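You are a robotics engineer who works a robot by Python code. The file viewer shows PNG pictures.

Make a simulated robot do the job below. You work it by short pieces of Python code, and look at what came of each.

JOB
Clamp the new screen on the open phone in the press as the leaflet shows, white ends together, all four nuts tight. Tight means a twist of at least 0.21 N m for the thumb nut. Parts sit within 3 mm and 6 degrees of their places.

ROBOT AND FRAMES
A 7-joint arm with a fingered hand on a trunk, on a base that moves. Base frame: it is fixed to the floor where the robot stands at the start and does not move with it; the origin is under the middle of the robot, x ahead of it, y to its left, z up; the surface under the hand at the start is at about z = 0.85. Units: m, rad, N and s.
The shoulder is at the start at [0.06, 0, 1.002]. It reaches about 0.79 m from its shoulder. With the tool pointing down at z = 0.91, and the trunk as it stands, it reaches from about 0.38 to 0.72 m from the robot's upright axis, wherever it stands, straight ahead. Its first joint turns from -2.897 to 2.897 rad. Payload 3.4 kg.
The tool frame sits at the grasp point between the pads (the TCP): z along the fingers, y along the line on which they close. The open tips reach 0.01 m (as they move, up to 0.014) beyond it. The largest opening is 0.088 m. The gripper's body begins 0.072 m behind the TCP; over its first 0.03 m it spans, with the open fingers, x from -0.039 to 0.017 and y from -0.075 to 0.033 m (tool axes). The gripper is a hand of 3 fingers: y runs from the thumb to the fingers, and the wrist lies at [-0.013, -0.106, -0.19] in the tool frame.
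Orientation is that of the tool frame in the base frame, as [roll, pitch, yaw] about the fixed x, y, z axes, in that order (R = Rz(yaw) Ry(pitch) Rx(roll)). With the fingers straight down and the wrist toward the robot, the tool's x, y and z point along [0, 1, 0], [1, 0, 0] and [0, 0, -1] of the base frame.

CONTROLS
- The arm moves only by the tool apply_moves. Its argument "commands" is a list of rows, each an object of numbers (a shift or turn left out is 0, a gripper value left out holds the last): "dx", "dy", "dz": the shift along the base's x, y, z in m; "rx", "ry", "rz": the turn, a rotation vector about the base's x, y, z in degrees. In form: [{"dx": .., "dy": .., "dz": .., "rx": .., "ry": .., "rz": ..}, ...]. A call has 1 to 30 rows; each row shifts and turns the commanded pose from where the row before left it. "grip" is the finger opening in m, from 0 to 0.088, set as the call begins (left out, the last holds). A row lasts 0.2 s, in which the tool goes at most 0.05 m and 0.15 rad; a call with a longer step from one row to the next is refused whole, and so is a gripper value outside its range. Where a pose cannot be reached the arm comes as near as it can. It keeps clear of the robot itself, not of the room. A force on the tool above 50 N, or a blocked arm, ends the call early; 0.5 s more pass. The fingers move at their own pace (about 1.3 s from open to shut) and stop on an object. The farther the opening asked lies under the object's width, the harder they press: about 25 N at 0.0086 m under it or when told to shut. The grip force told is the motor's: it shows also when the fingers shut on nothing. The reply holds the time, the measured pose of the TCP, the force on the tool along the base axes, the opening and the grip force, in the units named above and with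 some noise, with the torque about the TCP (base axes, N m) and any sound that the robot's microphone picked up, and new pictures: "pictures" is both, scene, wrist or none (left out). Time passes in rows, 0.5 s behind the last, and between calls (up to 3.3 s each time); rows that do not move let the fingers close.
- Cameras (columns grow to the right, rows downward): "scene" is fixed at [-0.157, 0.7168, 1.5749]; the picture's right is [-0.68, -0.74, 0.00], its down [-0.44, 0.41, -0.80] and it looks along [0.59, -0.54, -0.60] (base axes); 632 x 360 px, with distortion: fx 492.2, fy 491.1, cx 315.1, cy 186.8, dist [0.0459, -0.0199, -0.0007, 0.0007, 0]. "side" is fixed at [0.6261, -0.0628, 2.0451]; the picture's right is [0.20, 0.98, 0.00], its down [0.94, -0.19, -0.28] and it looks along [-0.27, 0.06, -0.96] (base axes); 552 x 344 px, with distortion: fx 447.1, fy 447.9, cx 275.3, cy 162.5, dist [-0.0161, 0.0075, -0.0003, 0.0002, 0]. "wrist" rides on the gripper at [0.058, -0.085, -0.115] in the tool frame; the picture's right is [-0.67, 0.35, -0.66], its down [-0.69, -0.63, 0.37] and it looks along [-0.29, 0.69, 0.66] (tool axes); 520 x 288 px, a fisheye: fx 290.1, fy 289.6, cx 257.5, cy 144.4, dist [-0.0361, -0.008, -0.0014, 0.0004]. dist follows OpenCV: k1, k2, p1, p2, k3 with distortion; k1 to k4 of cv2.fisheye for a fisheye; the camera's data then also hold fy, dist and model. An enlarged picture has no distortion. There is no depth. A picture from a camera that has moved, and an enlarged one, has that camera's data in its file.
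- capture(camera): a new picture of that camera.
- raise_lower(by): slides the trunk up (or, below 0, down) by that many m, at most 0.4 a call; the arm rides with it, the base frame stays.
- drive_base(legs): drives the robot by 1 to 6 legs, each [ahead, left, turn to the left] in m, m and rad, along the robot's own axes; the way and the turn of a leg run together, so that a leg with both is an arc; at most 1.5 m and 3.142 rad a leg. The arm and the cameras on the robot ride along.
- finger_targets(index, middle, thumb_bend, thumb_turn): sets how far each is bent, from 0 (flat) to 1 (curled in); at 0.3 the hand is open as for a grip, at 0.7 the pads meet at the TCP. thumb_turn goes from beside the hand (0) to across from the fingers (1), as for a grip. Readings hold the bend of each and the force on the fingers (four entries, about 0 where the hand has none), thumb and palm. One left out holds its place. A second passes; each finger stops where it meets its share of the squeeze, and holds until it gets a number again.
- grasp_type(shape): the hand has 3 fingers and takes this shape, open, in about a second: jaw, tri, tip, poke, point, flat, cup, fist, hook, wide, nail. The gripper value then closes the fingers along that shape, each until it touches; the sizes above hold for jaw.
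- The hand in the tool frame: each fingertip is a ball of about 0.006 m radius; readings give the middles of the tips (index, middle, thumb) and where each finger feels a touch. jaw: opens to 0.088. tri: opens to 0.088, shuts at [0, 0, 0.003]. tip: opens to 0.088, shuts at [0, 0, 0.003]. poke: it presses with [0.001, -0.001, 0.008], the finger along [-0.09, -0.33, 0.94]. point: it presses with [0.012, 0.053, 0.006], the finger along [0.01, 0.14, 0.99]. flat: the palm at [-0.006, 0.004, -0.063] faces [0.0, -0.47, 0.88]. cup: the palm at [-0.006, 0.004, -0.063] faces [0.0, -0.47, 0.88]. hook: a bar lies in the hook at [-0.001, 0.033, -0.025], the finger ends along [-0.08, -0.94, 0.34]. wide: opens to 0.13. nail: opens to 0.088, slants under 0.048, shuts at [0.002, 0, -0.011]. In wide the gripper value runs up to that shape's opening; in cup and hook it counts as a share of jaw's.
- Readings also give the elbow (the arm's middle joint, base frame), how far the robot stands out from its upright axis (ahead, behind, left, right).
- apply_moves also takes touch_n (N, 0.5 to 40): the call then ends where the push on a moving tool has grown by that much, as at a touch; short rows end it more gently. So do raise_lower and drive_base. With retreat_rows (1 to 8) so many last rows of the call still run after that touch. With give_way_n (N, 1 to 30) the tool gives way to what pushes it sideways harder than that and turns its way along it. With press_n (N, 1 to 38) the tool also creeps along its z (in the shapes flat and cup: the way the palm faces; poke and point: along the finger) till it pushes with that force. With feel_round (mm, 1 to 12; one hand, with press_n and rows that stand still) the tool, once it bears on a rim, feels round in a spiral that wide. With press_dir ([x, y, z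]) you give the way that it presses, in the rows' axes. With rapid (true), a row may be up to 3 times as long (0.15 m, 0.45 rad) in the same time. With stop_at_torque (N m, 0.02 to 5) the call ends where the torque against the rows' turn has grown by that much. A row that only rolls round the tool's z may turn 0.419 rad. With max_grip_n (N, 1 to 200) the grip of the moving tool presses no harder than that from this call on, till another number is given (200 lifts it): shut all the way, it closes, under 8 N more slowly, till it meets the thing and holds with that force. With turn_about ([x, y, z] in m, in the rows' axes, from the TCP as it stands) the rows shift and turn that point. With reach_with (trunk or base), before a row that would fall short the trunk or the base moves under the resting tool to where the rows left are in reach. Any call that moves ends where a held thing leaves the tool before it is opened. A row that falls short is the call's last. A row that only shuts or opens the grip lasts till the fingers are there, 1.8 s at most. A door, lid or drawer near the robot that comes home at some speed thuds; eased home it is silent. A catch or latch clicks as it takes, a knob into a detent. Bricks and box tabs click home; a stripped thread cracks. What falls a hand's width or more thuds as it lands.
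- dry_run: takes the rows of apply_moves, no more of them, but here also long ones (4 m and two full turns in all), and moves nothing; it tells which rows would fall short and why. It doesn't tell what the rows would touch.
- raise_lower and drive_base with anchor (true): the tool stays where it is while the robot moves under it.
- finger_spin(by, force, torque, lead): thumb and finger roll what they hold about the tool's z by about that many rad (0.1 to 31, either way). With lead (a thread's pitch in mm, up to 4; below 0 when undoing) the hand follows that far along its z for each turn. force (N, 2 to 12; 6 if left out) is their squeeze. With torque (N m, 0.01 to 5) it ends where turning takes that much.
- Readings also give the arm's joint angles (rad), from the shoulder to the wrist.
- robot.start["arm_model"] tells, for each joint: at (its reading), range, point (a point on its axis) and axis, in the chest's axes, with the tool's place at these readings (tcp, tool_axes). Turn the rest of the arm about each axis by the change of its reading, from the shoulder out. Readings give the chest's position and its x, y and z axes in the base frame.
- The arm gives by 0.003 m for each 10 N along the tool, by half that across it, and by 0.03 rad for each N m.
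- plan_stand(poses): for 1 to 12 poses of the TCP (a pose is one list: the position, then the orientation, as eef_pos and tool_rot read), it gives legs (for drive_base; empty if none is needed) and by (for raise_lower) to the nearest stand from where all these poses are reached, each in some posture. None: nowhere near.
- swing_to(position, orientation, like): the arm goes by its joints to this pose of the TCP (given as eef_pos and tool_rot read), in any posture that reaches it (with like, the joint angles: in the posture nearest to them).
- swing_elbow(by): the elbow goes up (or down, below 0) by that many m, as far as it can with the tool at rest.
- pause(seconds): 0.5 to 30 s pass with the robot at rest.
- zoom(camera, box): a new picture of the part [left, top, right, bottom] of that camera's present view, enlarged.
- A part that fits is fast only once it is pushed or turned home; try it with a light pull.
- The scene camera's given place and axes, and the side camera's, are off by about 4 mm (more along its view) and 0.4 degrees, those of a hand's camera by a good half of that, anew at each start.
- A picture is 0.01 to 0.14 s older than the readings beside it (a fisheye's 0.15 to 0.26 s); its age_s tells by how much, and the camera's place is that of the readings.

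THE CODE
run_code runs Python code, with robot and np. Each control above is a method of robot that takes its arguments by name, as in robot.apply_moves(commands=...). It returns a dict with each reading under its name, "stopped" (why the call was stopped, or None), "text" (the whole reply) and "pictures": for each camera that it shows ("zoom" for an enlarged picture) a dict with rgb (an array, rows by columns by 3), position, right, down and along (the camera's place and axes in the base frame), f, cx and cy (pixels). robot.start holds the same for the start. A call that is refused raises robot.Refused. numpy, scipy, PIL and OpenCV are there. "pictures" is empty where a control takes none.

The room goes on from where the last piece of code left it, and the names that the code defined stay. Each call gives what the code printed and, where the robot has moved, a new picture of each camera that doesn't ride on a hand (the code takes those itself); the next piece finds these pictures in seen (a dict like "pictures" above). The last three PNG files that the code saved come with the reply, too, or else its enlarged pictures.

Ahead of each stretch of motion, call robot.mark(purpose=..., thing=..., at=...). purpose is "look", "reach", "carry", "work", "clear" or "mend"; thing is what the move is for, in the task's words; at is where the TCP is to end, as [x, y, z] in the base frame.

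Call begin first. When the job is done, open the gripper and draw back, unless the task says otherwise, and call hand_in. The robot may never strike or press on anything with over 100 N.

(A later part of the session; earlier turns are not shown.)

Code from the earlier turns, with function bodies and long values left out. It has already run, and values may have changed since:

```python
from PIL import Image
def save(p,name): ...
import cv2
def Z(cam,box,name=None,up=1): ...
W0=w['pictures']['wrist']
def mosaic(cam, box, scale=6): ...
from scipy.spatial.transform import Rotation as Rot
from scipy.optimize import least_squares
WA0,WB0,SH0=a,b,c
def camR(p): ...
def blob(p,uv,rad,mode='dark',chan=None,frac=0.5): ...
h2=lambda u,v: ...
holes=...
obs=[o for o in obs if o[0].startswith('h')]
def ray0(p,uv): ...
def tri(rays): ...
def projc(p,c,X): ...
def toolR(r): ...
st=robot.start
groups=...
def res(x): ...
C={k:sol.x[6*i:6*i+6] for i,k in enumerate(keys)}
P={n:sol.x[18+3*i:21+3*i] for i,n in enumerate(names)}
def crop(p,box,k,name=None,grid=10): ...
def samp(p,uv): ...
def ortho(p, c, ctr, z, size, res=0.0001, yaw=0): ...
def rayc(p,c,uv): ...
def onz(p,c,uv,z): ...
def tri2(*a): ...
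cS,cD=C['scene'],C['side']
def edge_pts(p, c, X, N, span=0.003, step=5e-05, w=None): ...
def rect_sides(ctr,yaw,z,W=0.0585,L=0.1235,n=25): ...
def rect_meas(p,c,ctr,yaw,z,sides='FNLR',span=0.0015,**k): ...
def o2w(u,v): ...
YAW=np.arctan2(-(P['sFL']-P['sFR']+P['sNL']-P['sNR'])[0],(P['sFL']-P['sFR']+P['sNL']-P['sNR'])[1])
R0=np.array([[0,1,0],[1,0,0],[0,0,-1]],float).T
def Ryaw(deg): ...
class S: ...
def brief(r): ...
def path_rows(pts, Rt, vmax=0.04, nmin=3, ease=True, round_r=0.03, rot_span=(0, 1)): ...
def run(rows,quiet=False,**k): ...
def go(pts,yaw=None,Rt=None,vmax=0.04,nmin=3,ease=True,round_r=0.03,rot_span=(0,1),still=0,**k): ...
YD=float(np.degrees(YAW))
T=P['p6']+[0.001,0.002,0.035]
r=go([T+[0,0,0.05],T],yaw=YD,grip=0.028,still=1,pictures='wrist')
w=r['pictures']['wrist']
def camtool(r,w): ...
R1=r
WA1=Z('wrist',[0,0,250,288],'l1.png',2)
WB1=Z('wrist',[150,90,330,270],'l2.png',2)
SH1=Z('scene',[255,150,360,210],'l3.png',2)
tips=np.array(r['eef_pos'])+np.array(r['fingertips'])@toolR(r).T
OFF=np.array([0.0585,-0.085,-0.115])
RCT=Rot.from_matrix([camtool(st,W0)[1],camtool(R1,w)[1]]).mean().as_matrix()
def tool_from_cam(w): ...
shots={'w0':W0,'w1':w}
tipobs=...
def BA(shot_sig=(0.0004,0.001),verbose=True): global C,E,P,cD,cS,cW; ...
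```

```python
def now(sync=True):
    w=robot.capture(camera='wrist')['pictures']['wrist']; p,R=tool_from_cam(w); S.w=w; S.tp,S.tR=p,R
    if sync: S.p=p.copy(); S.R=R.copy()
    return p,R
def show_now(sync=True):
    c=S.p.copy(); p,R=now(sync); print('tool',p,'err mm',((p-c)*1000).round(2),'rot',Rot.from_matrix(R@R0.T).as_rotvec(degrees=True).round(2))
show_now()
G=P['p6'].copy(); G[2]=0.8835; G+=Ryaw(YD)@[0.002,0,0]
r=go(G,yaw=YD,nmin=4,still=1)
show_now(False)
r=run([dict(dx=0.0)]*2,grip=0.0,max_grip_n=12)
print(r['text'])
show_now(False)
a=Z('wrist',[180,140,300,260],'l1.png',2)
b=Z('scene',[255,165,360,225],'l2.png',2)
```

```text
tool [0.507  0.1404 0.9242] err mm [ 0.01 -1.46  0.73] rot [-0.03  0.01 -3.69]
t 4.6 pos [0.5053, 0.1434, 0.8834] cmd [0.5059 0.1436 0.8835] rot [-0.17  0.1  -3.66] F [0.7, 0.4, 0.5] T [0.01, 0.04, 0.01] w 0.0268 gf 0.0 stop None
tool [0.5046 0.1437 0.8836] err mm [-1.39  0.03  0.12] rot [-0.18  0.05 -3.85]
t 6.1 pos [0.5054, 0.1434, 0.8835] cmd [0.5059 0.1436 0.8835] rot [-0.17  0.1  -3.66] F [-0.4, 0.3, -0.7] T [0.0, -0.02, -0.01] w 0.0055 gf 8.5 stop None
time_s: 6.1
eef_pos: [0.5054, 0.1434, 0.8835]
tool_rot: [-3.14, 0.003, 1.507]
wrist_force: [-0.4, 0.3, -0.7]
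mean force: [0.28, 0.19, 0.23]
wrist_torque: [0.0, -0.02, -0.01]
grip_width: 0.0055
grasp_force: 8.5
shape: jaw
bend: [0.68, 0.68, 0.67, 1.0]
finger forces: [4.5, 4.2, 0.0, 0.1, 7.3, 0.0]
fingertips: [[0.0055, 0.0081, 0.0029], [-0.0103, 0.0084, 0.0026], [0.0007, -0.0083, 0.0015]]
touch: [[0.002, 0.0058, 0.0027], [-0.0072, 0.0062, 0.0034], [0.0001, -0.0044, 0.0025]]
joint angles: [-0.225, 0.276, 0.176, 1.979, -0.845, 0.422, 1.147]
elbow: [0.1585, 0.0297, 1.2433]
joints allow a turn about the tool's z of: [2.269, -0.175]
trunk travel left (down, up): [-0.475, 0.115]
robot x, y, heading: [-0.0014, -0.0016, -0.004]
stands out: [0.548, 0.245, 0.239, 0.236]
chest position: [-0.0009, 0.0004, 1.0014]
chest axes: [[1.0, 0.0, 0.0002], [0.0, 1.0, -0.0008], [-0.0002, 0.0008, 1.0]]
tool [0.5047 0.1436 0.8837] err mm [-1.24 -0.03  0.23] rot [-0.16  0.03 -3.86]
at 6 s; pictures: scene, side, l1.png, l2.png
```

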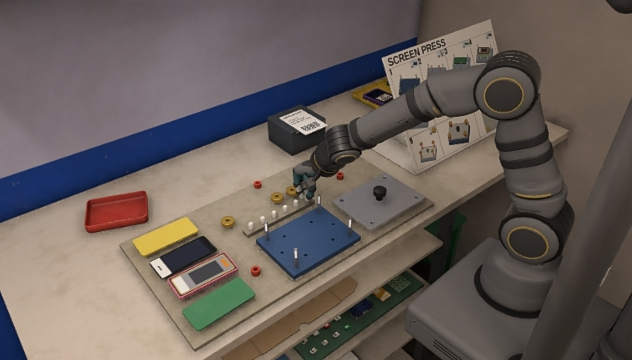

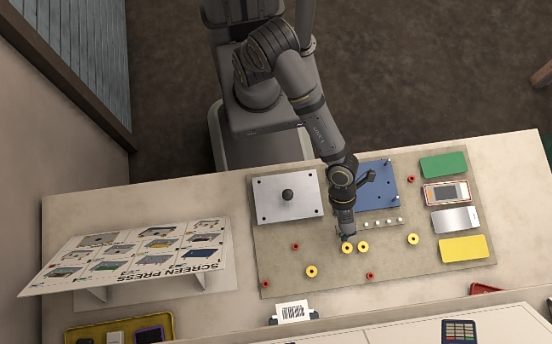

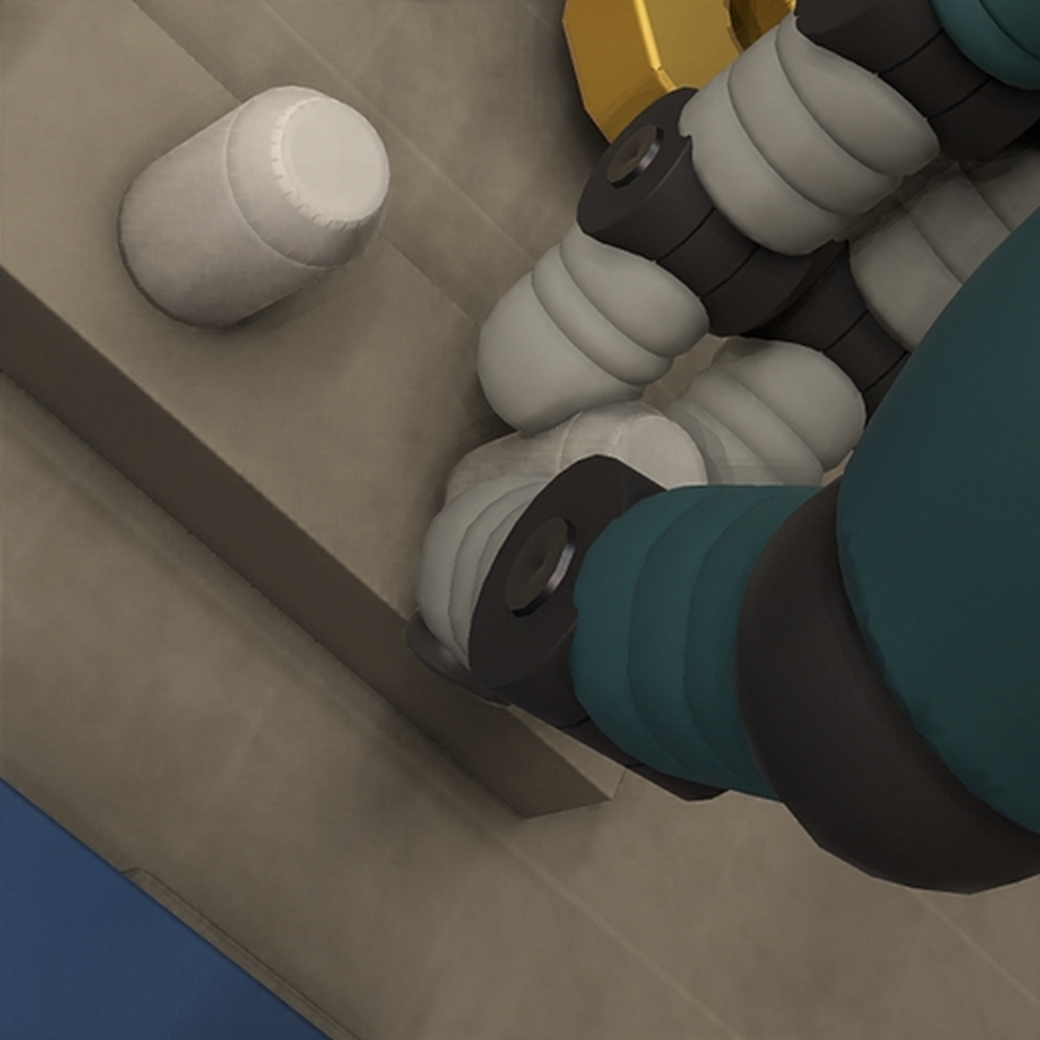

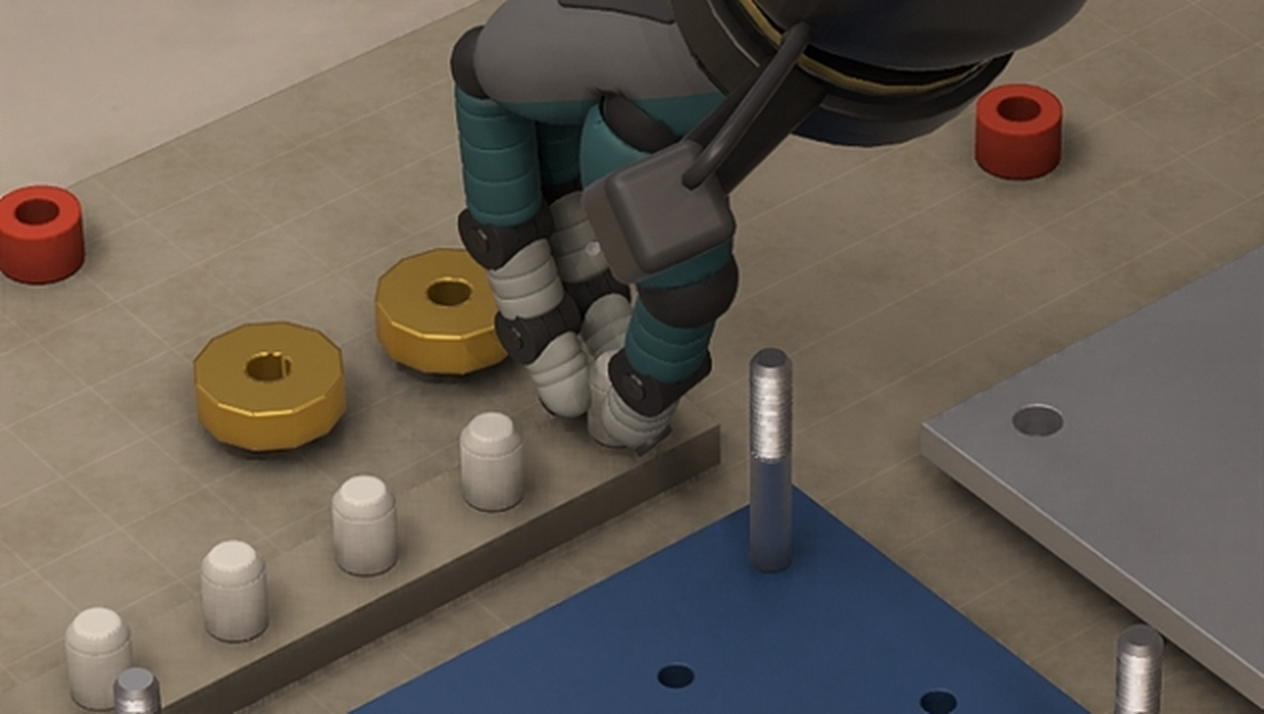

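```python
now()
pin_tool=S.tR.T@(P['p6']-S.tp); print('pin top in tool',pin_tool)
H=P['hFR'].copy()
T=H-Ryaw(YD)@np.array([pin_tool[0],pin_tool[1],0]); T[2]=0.904
robot.mark(purpose='carry',thing='pin into the far right hole of the base',at=[T[0],T[1],0.8867])
p=S.p.copy()
r=go([p+[0,0,0.022],[p[0]-0.005,p[1]+0.01,0.948],[T[0]+0.004,T[1],0.948],T],yaw=YD,vmax=0.025,round_r=0.02,still=1)
print(r['fingertips'],r['finger forces'])
show_now(False)
WA=Z('wrist',[150,150,270,270],'l1.png',2)
SA=Z('scene',[255,185,360,245],'l2.png',2)
DA=Z('side',[310,170,402,228],'l3.png',2)
```

```text
pin top in tool [-0.0019  0.0012 -0.0043]
t 8.8 pos [0.4416, 0.1876, 0.9053] cmd [0.4402 0.1866 0.904 ] rot [ 0.12  0.2  -3.14] F [-0.3, -0.7, -0.3] T [-0.02, 0.0, 0.02] w 0.0045 gf 8.7 stop None
[[0.0053, 0.0072, 0.003], [-0.0093, 0.0094, 0.0034], [0.0003, -0.0077, 0.0017]] [4.5, 5.4, 0.1, 0.0, 7.6, 0.0]
tool [0.4411 0.1875 0.9057] err mm [0.88 0.85 1.73] rot [ 0.21  0.17 -3.28]
at 9 s; pictures: scene, side, l1.png, l2.png, l3.png
```

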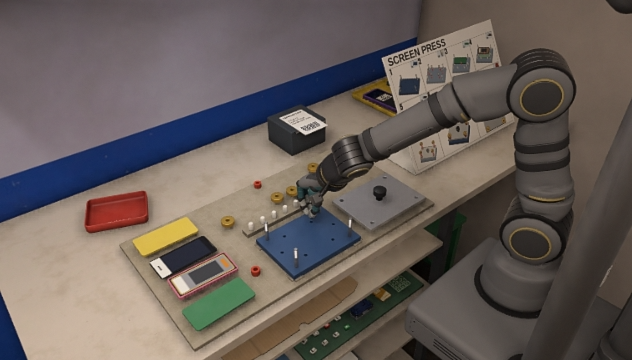

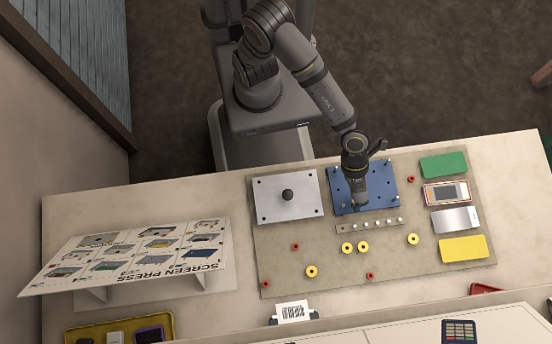

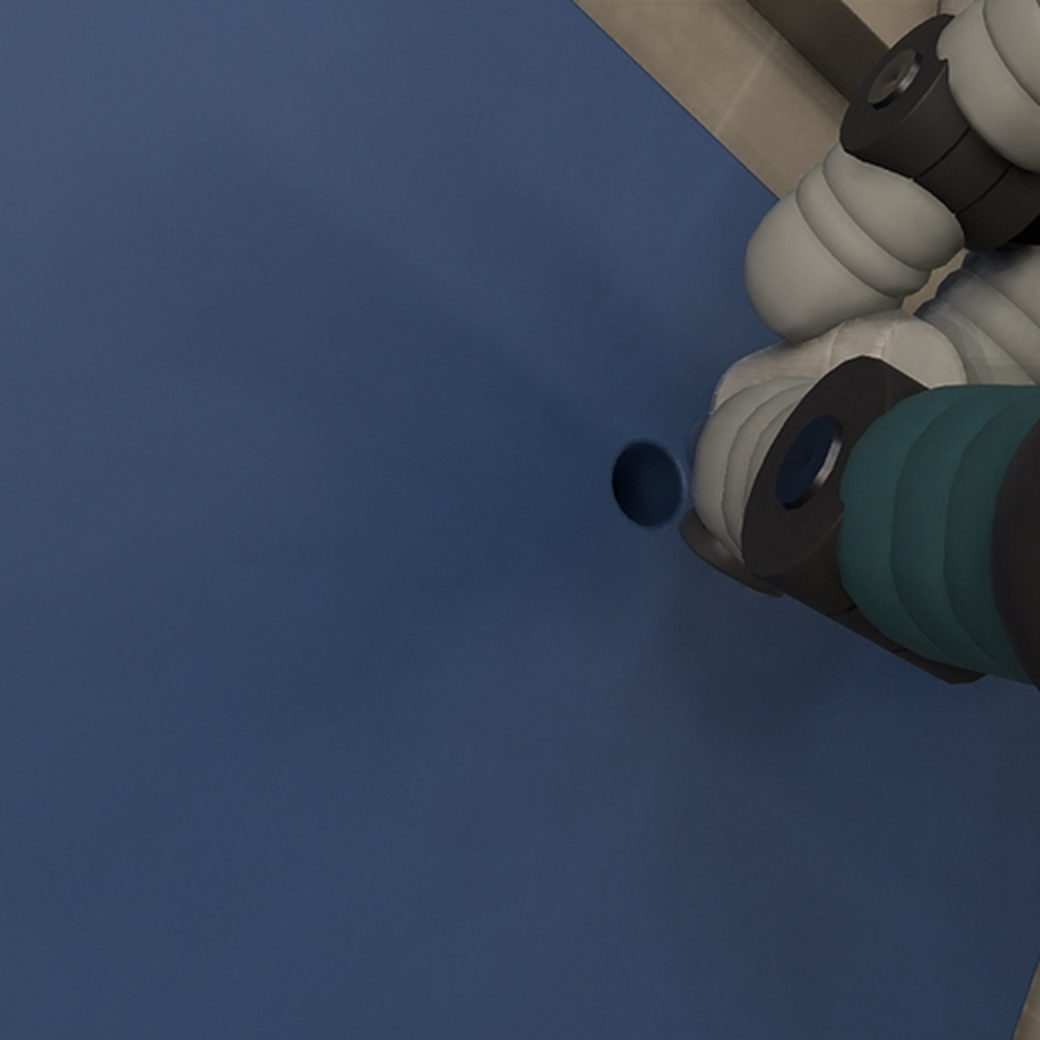

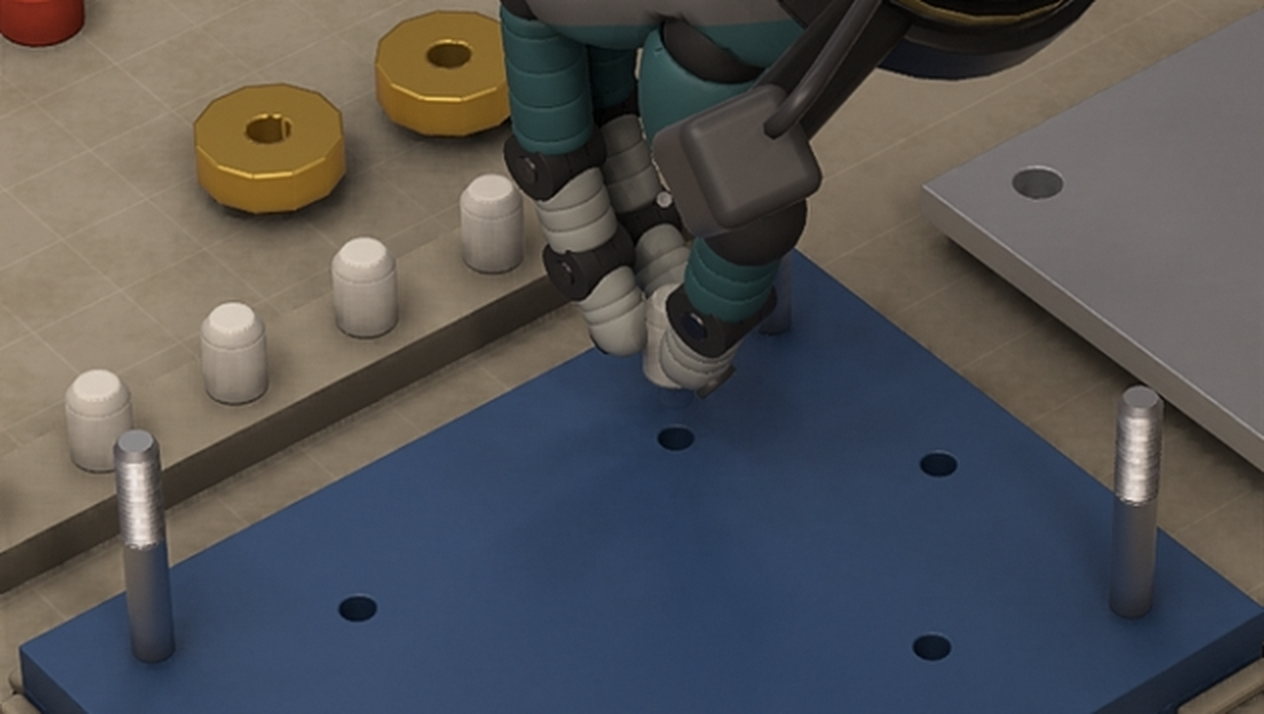

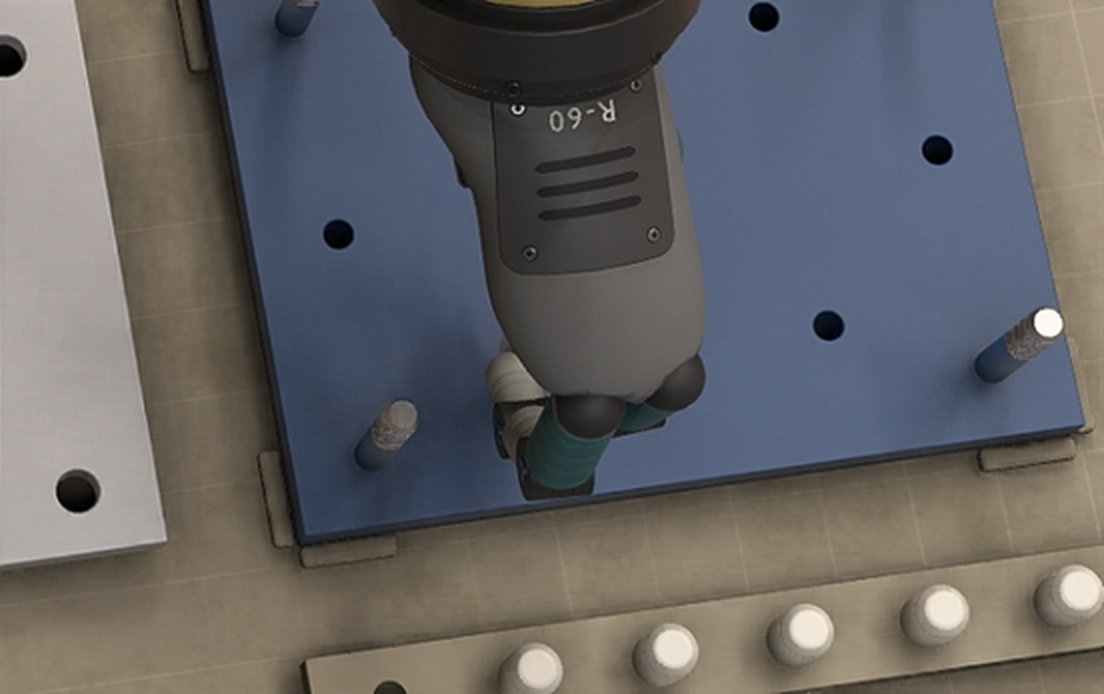

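```python
def circ(c,r,axis=(0,0,1),n=48):
    a=np.array(axis,float); a/=np.linalg.norm(a); u=np.cross(a,[1,0,0]); u/=np.linalg.norm(u); v=np.cross(a,u)
    t=np.linspace(0,2*np.pi,n+1)[:,None]; return np.array(c)+r*(np.cos(t)*u+np.sin(t)*v)
def view(p,c,ctr,half,curves=(),size=700,gain=1,gamma=1):
    uv=projc(p,c,ctr); d=np.linalg.norm(np.array(ctr)-p['position']); hp=half*p['f']/d
    k=size/(2*hp); M=np.array([[k,0,size/2-k*uv[0]],[0,k,size/2-k*uv[1]]])
    im=cv2.warpAffine(p['rgb'],M,(size,size),flags=cv2.INTER_CUBIC)
    im=(255*((im/255.)**gamma)*gain).clip(0,255).astype(np.uint8)
    for X,col in curves:
        q=projc(p,c,X)@M[:,:2].T+M[:,2]
        if q.ndim==1: cv2.circle(im,tuple(int(round(a)) for a in q),3,col,-1)
        else:
            for a in q: cv2.circle(im,(int(a[0]*16),int(a[1]*16)),16,col,-1,cv2.LINE_AA,4)
    return im
def pincurves(top,ax,stem=0.008):
    return [(circ(top,0.004,ax),(255,0,0)),(circ(top-ax*0.004,0.006,ax),(255,0,0)),(circ(top-ax*0.016,0.006,ax),(255,0,0)),(circ(top-ax*(0.016+stem),0.003,ax),(255,255,0))]
top=S.tp+S.tR@pin_tool; ax=np.array([0,0,1.])
print(top,H)
cv=pincurves(top,ax)+[(circ(H,0.0033),(0,255,0))]
ctr=top-[0,0,0.018]
Image.fromarray(np.vstack([np.hstack([view(WA,cW,ctr,0.02,c_,gain=1.8),view(SA,cS,ctr,0.02,c_,gain=1.8)]) for c_ in ((),cv)])).save('c1.png')
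```

```text
[0.4422 0.1855 0.91  ] [0.4413 0.1846 0.875 ]
at 9 s; pictures: c1.png
```

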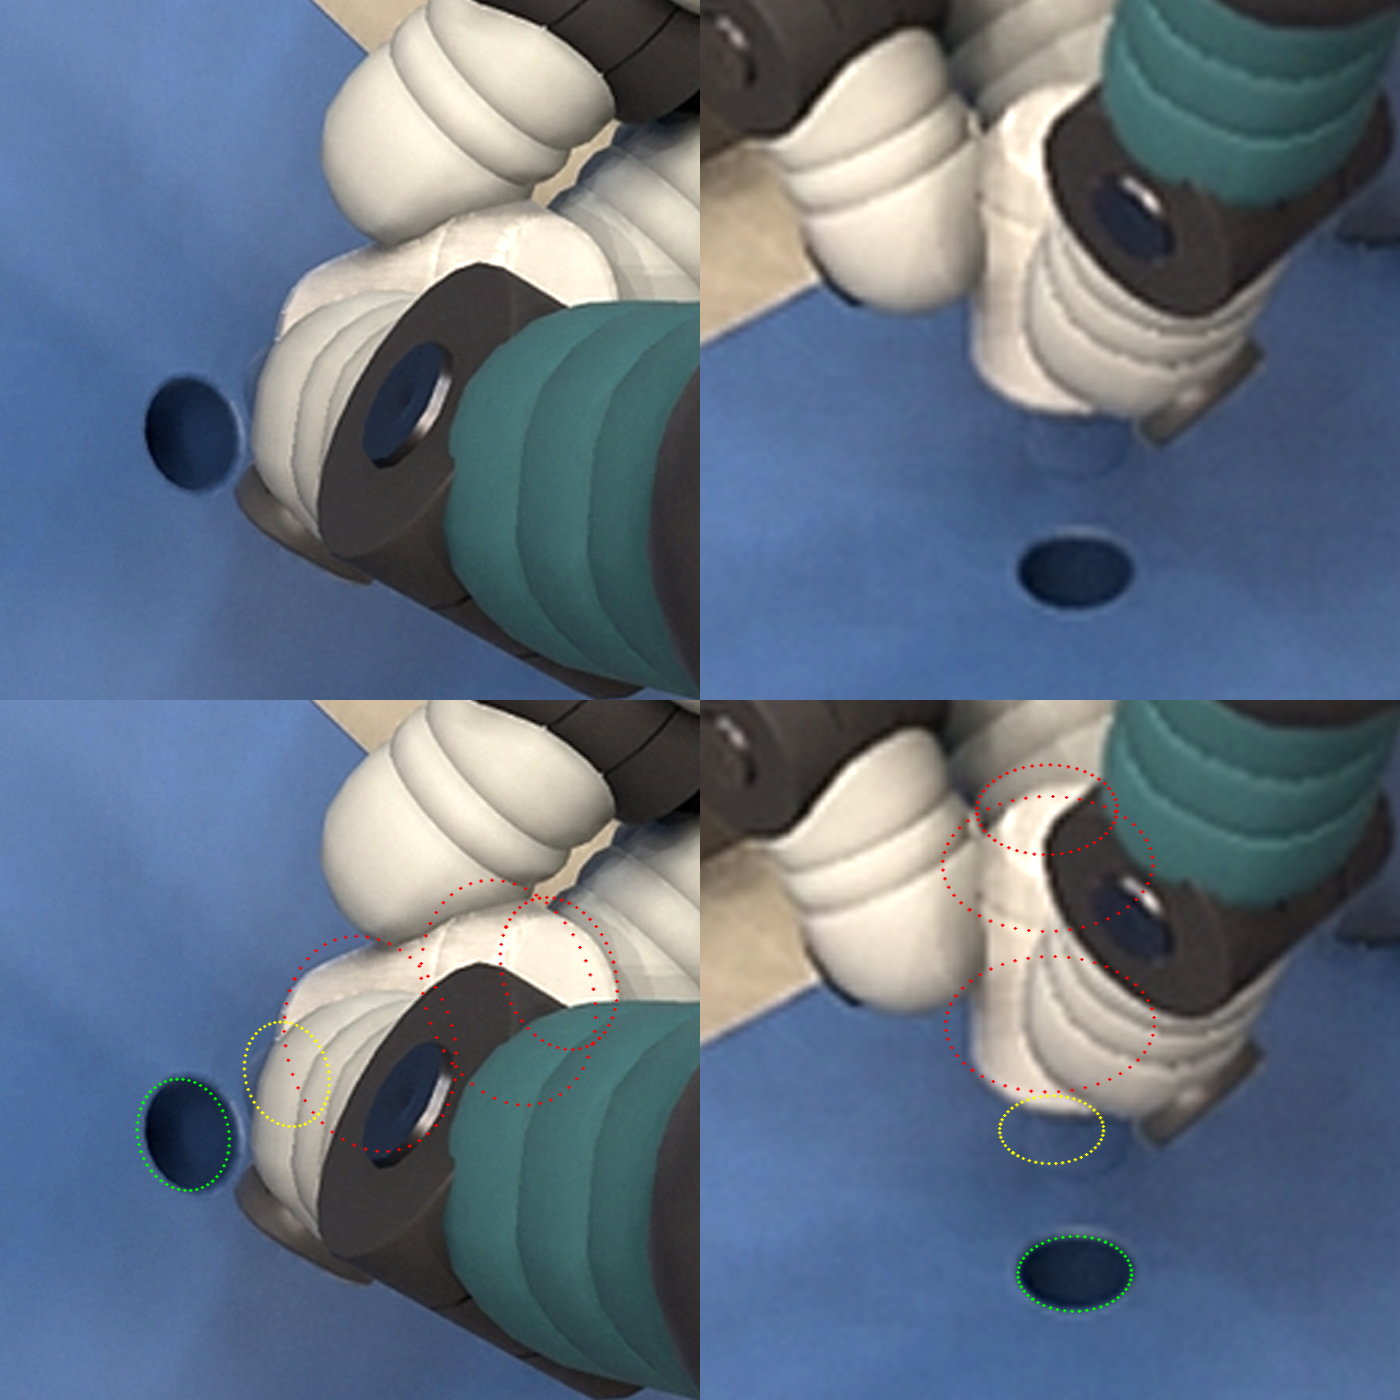

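```python
cv6=pincurves(P['p6'],ax); cv5=pincurves(P['p5'],ax)
Image.fromarray(np.vstack([np.hstack([view(a,cW,P['p6']-[0,0,0.018],0.02,cv6,gain=1.6),view(b,cS,P['p6']-[0,0,0.018],0.02,cv6,gain=1.6)]),
np.hstack([view(a,cW,P['p5']-[0,0,0.008],0.02,cv5,gain=1.6),view(b,cS,P['p5']-[0,0,0.008],0.02,cv5,gain=1.6)])])).save('c1.png')
```

```text
at 9 s; pictures: c1.png
```

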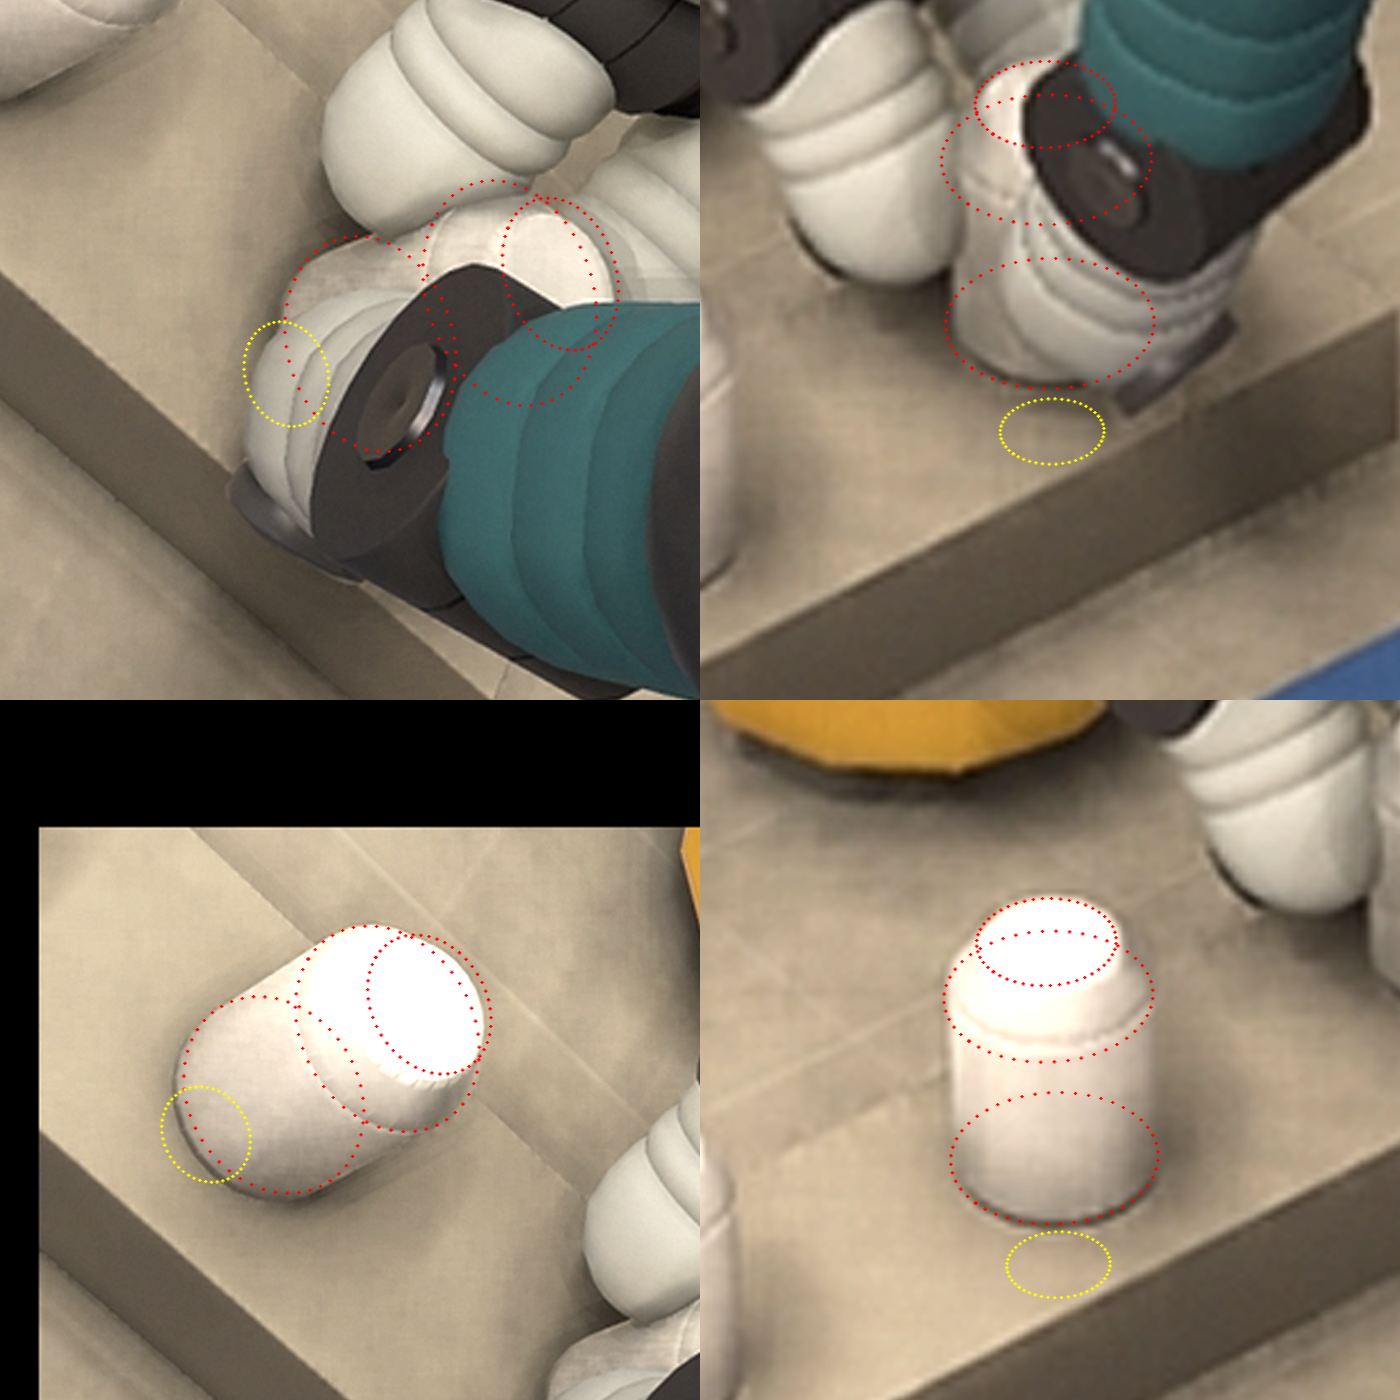

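```python
RAW={'scene':st['pictures']['scene'],'side':st['pictures']['side']}
DIM={'scene':(632,360),'side':(552,344),'wrist':(520,288)}
def rawuv(cam,X):
    p=S.w if cam=='wrist' else RAW[cam]; c={'scene':cS,'side':cD,'wrist':cW}[cam]
    uv=projc(p,c,X); x=np.array([(uv[0]-p['cx'])/p['f'],(uv[1]-p['cy'])/p['f']]); r=np.linalg.norm(x)
    if (np.array(X)-p['position'])@np.array(p['along'])<=0: return np.array([-999,-999.])
    if cam=='wrist':
        th=np.arctan(r); k=p['dist']; td=th*(1+k[0]*th**2+k[1]*th**4+k[2]*th**6+k[3]*th**8); x=x*td/max(r,1e-9)
    else:
        k=p['dist']; x=x*(1+k[0]*r*r+k[1]*r**4)
    return np.array([p['cx']+p['f']*x[0],p['cy']+p['fy']*x[1]])
def zat(cam,X,half=None,margin=0):
    W,Hh=DIM[cam]; uv=rawuv(cam,X)
    if not(-margin<=uv[0]<W+margin and -margin<=uv[1]<Hh+margin): return None
    if cam=='wrist':
        hp=43 if half is None else max(43,half*290/np.linalg.norm(np.array(X)-S.w['position'])); hx=hy=min(hp,143)
    else:
        k=1 if half is None else max(1,half*RAW[cam]['f']/np.linalg.norm(np.array(X)-RAW[cam]['position'])/(Hh/12)); hx,hy=k*W/12,k*Hh/12
    u=np.clip(uv[0],hx,W-hx); v=np.clip(uv[1],hy,Hh-hy)
    return Z(cam,[float(u-hx),float(v-hy),float(u+hx),float(v+hy)])
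def circle_fit(p,c,X,r,w=None,span=0.0015,arc=None,n=72,fixr=False,tol=0.00015):
    X=np.array(X,float).copy(); rr=r
    for it in range(3):
        t=np.linspace(0,2*np.pi,n,endpoint=False) if arc is None else np.radians(np.linspace(arc[0],arc[1],n))
        N=np.stack([np.cos(t),np.sin(t),0*t],1)
        d,m=edge_pts(p,c,X+rr*N,N,span if it==0 else min(span,0.0008),w=w)
        A=np.c_[N[:,:2],np.ones(n)] if not fixr else N[:,:2]
        ok=m>0.25*np.percentile(m,75)
        rng=np.random.default_rng(0); best=None; idx=np.where(ok)[0]
        if len(idx)<10: return X,rr,0
        for k in range(150):
            i=rng.choice(idx,A.shape[1],replace=False)
            try: s=np.linalg.solve(A[i],d[i])
            except Exception: continue
            if np.abs(s).max()>1.5*span: continue
            inl=ok&(np.abs(A@s-d)<tol)
            if best is None or inl.sum()>best.sum(): best=inl
        if best is None: return X,rr,0
        s=np.linalg.lstsq(A[best],d[best],rcond=None)[0]
        X[:2]+=s[:2]
        if not fixr: rr+=s[2]
    return X,rr,best.mean()
LM={n:(0.0033,(0,0.3,0.7)) for n in holes}
LM.update({n:(0.003,None) for n in['sFL','sFR','sNL','sNR']}); LM.update({n:(0.004,None) for n in['p1','p2','p3','p4','p5']})
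LM.update({n:(0.0046,(1,0,0)) for n in['r1','r2','r3','r4']})
def wrist_marks(names=None,verbose=True):
    out=[]
    for n in (names or LM):
        z=zat('wrist',P[n])
        if z is None: continue
        X,rr,q=circle_fit(z,cW,P[n],LM[n][0],w=LM[n][1])
        if verbose: print(n,((X-P[n])[:2]*1000).round(2),round(rr*1000,2),round(q,2))
        if q>0.55 and abs(rr-LM[n][0])<0.0006: out.append((n,z,projc(z,cW,X)))
    return out
def wrist_pnp(ms,sig=(0.0008,0.002),verbose=True):
    def res(e): 
        return np.concatenate([(projc(z,cW+e,P[n])-uv)/(z['f']*0.00015/((P[n]-z['position'])@z['along'])) for n,z,uv in ms]+[e/np.repeat(sig,3)])
    s=least_squares(res,np.zeros(6),x_scale=0.001,loss='soft_l1'); e=s.x
    Rc=camR(S.w); R=Rc@Rot.from_rotvec(e[3:]).as_matrix()@RCT.T; p=np.array(S.w['position'])+Rc@e[:3]-R@OFF
    if verbose: print('pnp n',len(ms),'tool',p,'vs kin mm',((p-S.tp)*1000).round(2),'rot',Rot.from_matrix(R@R0.T).as_rotvec(degrees=True).round(2),'rms',np.sqrt(np.mean(s.fun**2)).round(2))
    return p,R,cW+e
ms=wrist_marks(); p,R,cw=wrist_pnp(ms)
```

```text
hFL [0.41 0.02] 3.38 1.0
hFR [ 0.34 -0.44] 3.37 1.0
hL [0.32 0.27] 3.39 1.0
hNL [0.16 0.23] 3.39 1.0
sFL [0.93 0.36] 2.96 0.6
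sFR [-0.09 -1.44] 3.17 0.33
p1 [0.68 0.02] 4.25 0.65
p2 [ 0.42 -0.08] 4.36 0.74
p3 [ 0.31 -0.2 ] 4.4 0.69
p4 [ 0.35 -0.35] 4.4 0.67
p5 [ 1.2  -0.18] 5.73 0.19
r2 [ 1.47 -0.85] 4.59 0.96
r3 [ 1.01 -2.55] 4.59 1.0
r4 [-0.84 -0.3 ] 4.54 0.38
pnp n 11 tool [0.4412 0.1874 0.9049] vs kin mm [ 0.14 -0.1  -0.78] rot [ 0.38  0.17 -3.14] rms 0.75
at 9 s; pictures: 093_zoom.png, 094_zoom.png, 095_zoom.png
```

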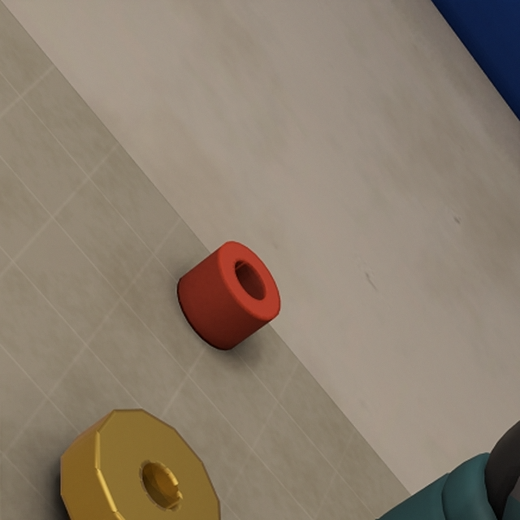

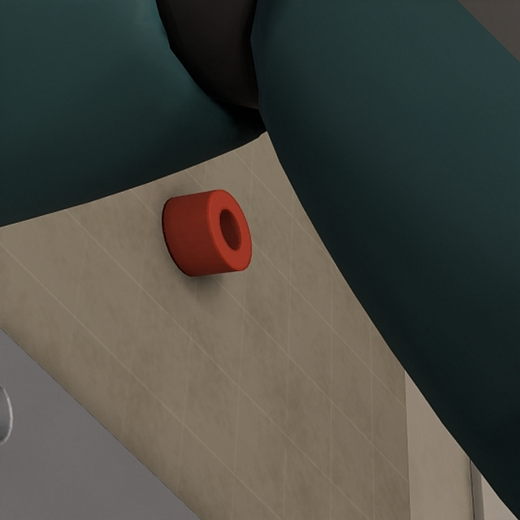

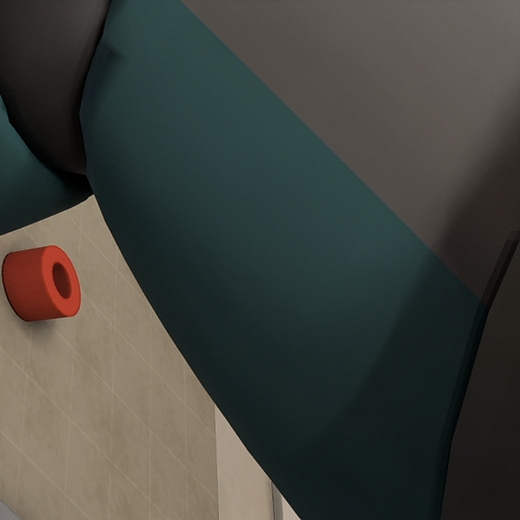

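```python
now()
r=go(S.p+[0.0005,-0.0001,-0.008],nmin=3,still=1)
show_now(False)
ms=wrist_marks(['hFL','hFR','hL','hNL','p1','p2','p3','p4','r2','r3'],False); p,R,cw=wrist_pnp(ms)
WA=zat('wrist',H+[0,0,0.01]); SA=zat('scene',H+[0,0,0.01])
top=p+R@pin_tool; print(top,H)
cv=pincurves(top,ax)+[(circ(H,0.0033),(0,255,0))]
ctr=top-[0,0,0.018]
Image.fromarray(np.vstack([np.hstack([view(WA,cw,ctr,0.02,c_,gain=1.8),view(SA,cS,ctr,0.02,c_,gain=1.8)]) for c_ in ((),cv)])).save('c1.png')
```

```text
t 9.7 pos [0.4422, 0.1866, 0.897] cmd [0.4416 0.1874 0.8977] rot [ 0.12  0.2  -3.14] F [-0.2, 0.3, -0.4] T [0.0, -0.02, -0.01] w 0.0045 gf 8.6 stop None
tool [0.441  0.1859 0.8966] err mm [-0.53 -1.46 -1.1 ] rot [ 0.17  0.21 -3.33]
pnp n 10 tool [0.4416 0.1866 0.8974] vs kin mm [0.54 0.72 0.73] rot [ 0.36  0.19 -3.17] rms 0.83
[0.4427 0.1846 0.9016] [0.4413 0.1846 0.875 ]
at 10 s; pictures: scene, side, c1.png
```

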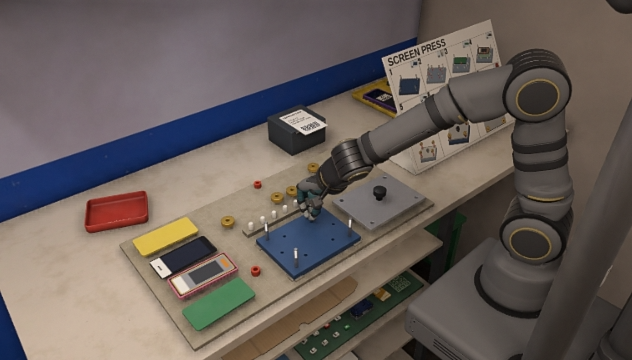

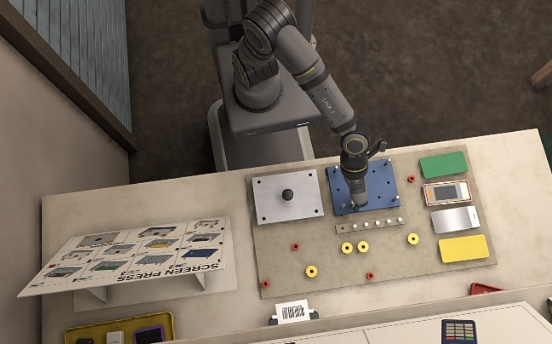

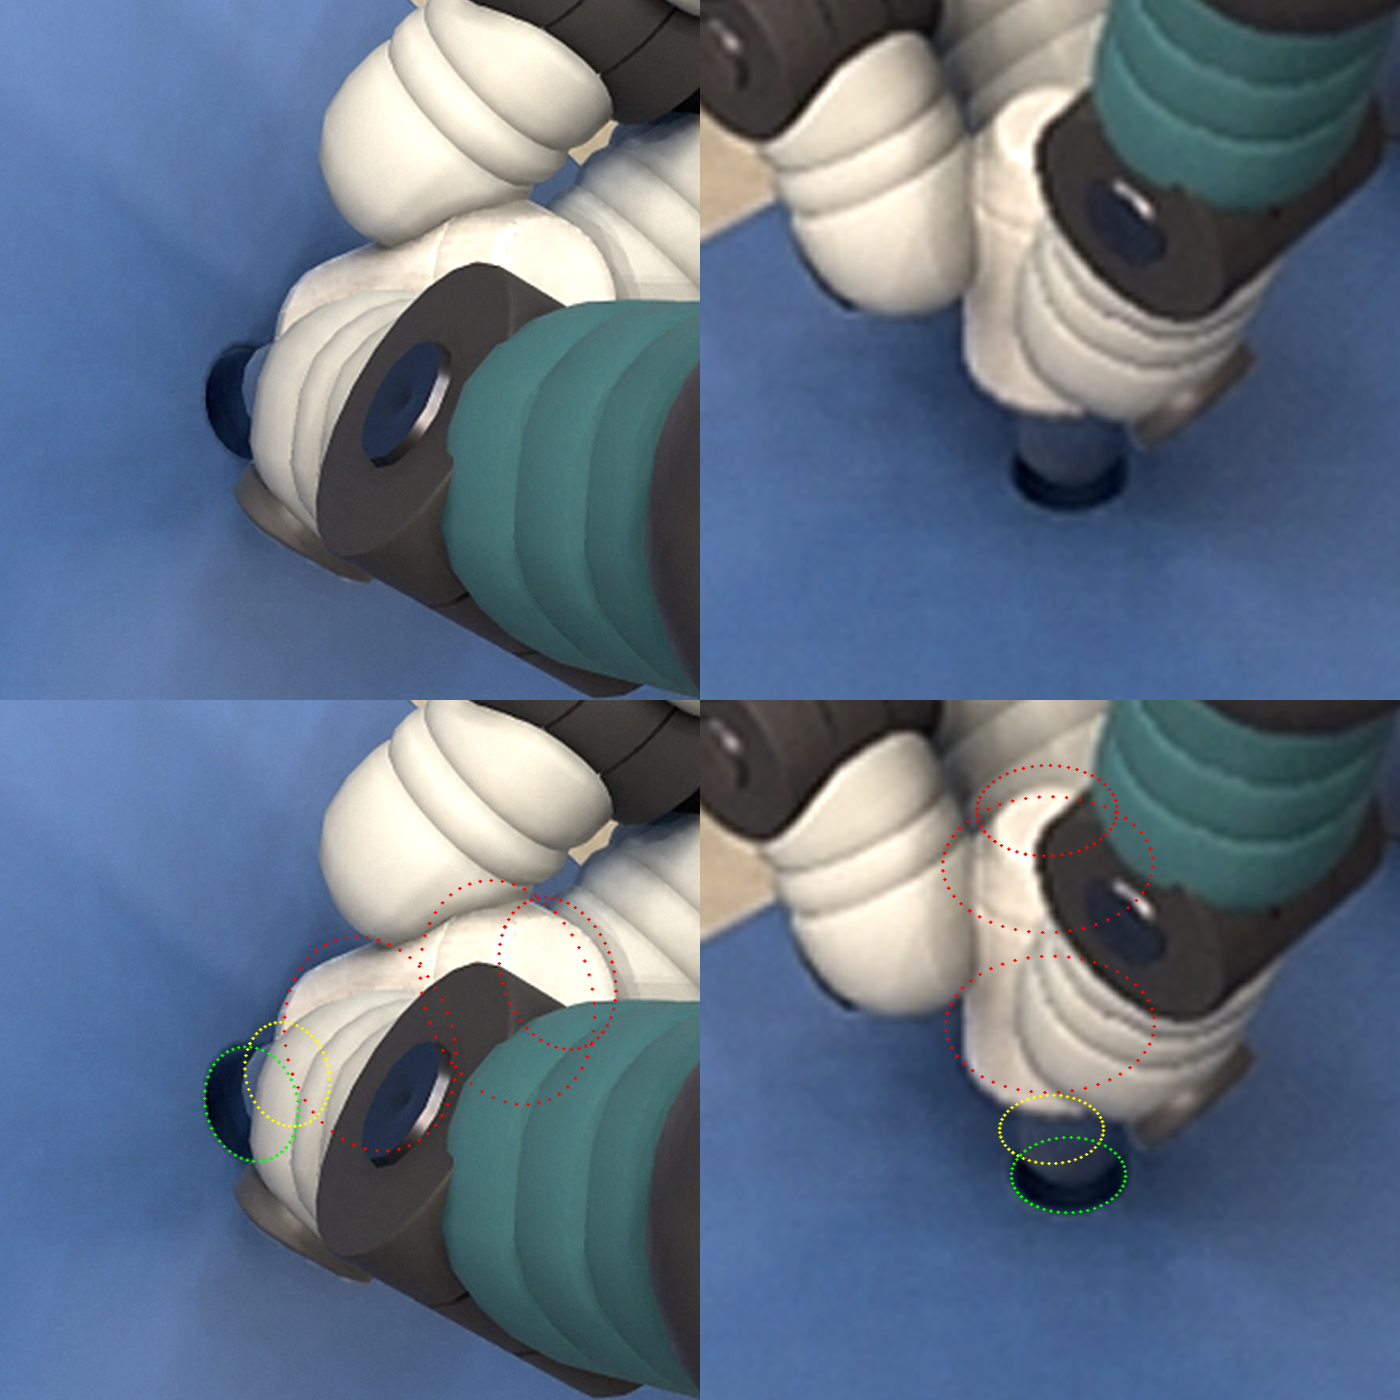

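```python
S.p=p.copy()
r=run([dict(dz=-0.0018)]*7,touch_n=5)
print(r['text'])
show_now(False)
ms=wrist_marks(['hFL','hL','hNL','p1','p2','p3','p4','r2','r3'],False); p,R,cw=wrist_pnp(ms)
WA=zat('wrist',H+[0,0,0.01]); SA=zat('scene',H+[0,0,0.01])
cv=pincurves(H+[0,0,0.016],ax)
ctr=H+[0,0,0.005]
Image.fromarray(np.hstack([view(WA,cw,ctr,0.02,cv,gain=1.5),view(SA,cS,ctr,0.02,cv,gain=1.5)])).save('c1.png')
```

```text
t 11.4 pos [0.4411, 0.1874, 0.892] cmd [0.4416 0.1866 0.8848] rot [ 0.12  0.09 -3.14] F [-1.6, -0.6, 1.6] T [0.01, 0.01, 0.02] w 0.004 gf 12.4 stop stopped in row 6: the force on the tool changed by as much as was asked; the commanded pose now lies on the row's line, as far along as the tool got
time_s: 11.4
eef_pos: [0.4411, 0.1874, 0.892]
tool_rot: [-3.14, -0.002, 1.516]
wrist_force: [-1.6, -0.6, 1.6]
wrist_torque: [0.01, 0.01, 0.02]
grip_width: 0.004
grasp_force: 12.4
shape: jaw
bend: [0.7, 0.68, 0.69, 1.0]
finger forces: [4.6, 7.1, 0.0, 0.1, 11.0, 0.0]
fingertips: [[0.0059, 0.0058, 0.0023], [-0.0106, 0.008, 0.0039], [0.0003, -0.0077, 0.0017]]
touch: [[0.0021, 0.0042, 0.0023], [-0.0072, 0.006, 0.0031], [-0.001, -0.0039, 0.0021]]
joint angles: [-0.304, 0.141, 0.284, 2.133, -0.925, 0.508, 1.377]
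elbow: [0.1238, 0.0301, 1.2542]
joints allow a turn about the tool's z of: [2.793, -0.175]
trunk travel left (down, up): [-0.475, 0.115]
robot x, y, heading: [-0.0014, -0.0016, -0.004]
stands out: [0.484, 0.245, 0.27, 0.236]
chest position: [-0.0013, 0.0003, 1.0014]
chest axes: [[1.0, 0.0, 0.0006], [0.0, 1.0, -0.0007], [-0.0006, 0.0007, 1.0]]
stopped in row 6: the force on the tool changed by as much as was asked; the commanded pose now lies on the row's line, as far along as the tool got
tool [0.4407 0.187  0.8912] err mm [-0.91  0.35  6.41] rot [ 0.18 -0.03 -3.29]
pnp n 9 tool [0.442  0.1871 0.8908] vs kin mm [ 1.28  0.09 -0.38] rot [ 0.32  0.02 -3.11] rms 0.77
at 11 s; pictures: scene, side, c1.png
```

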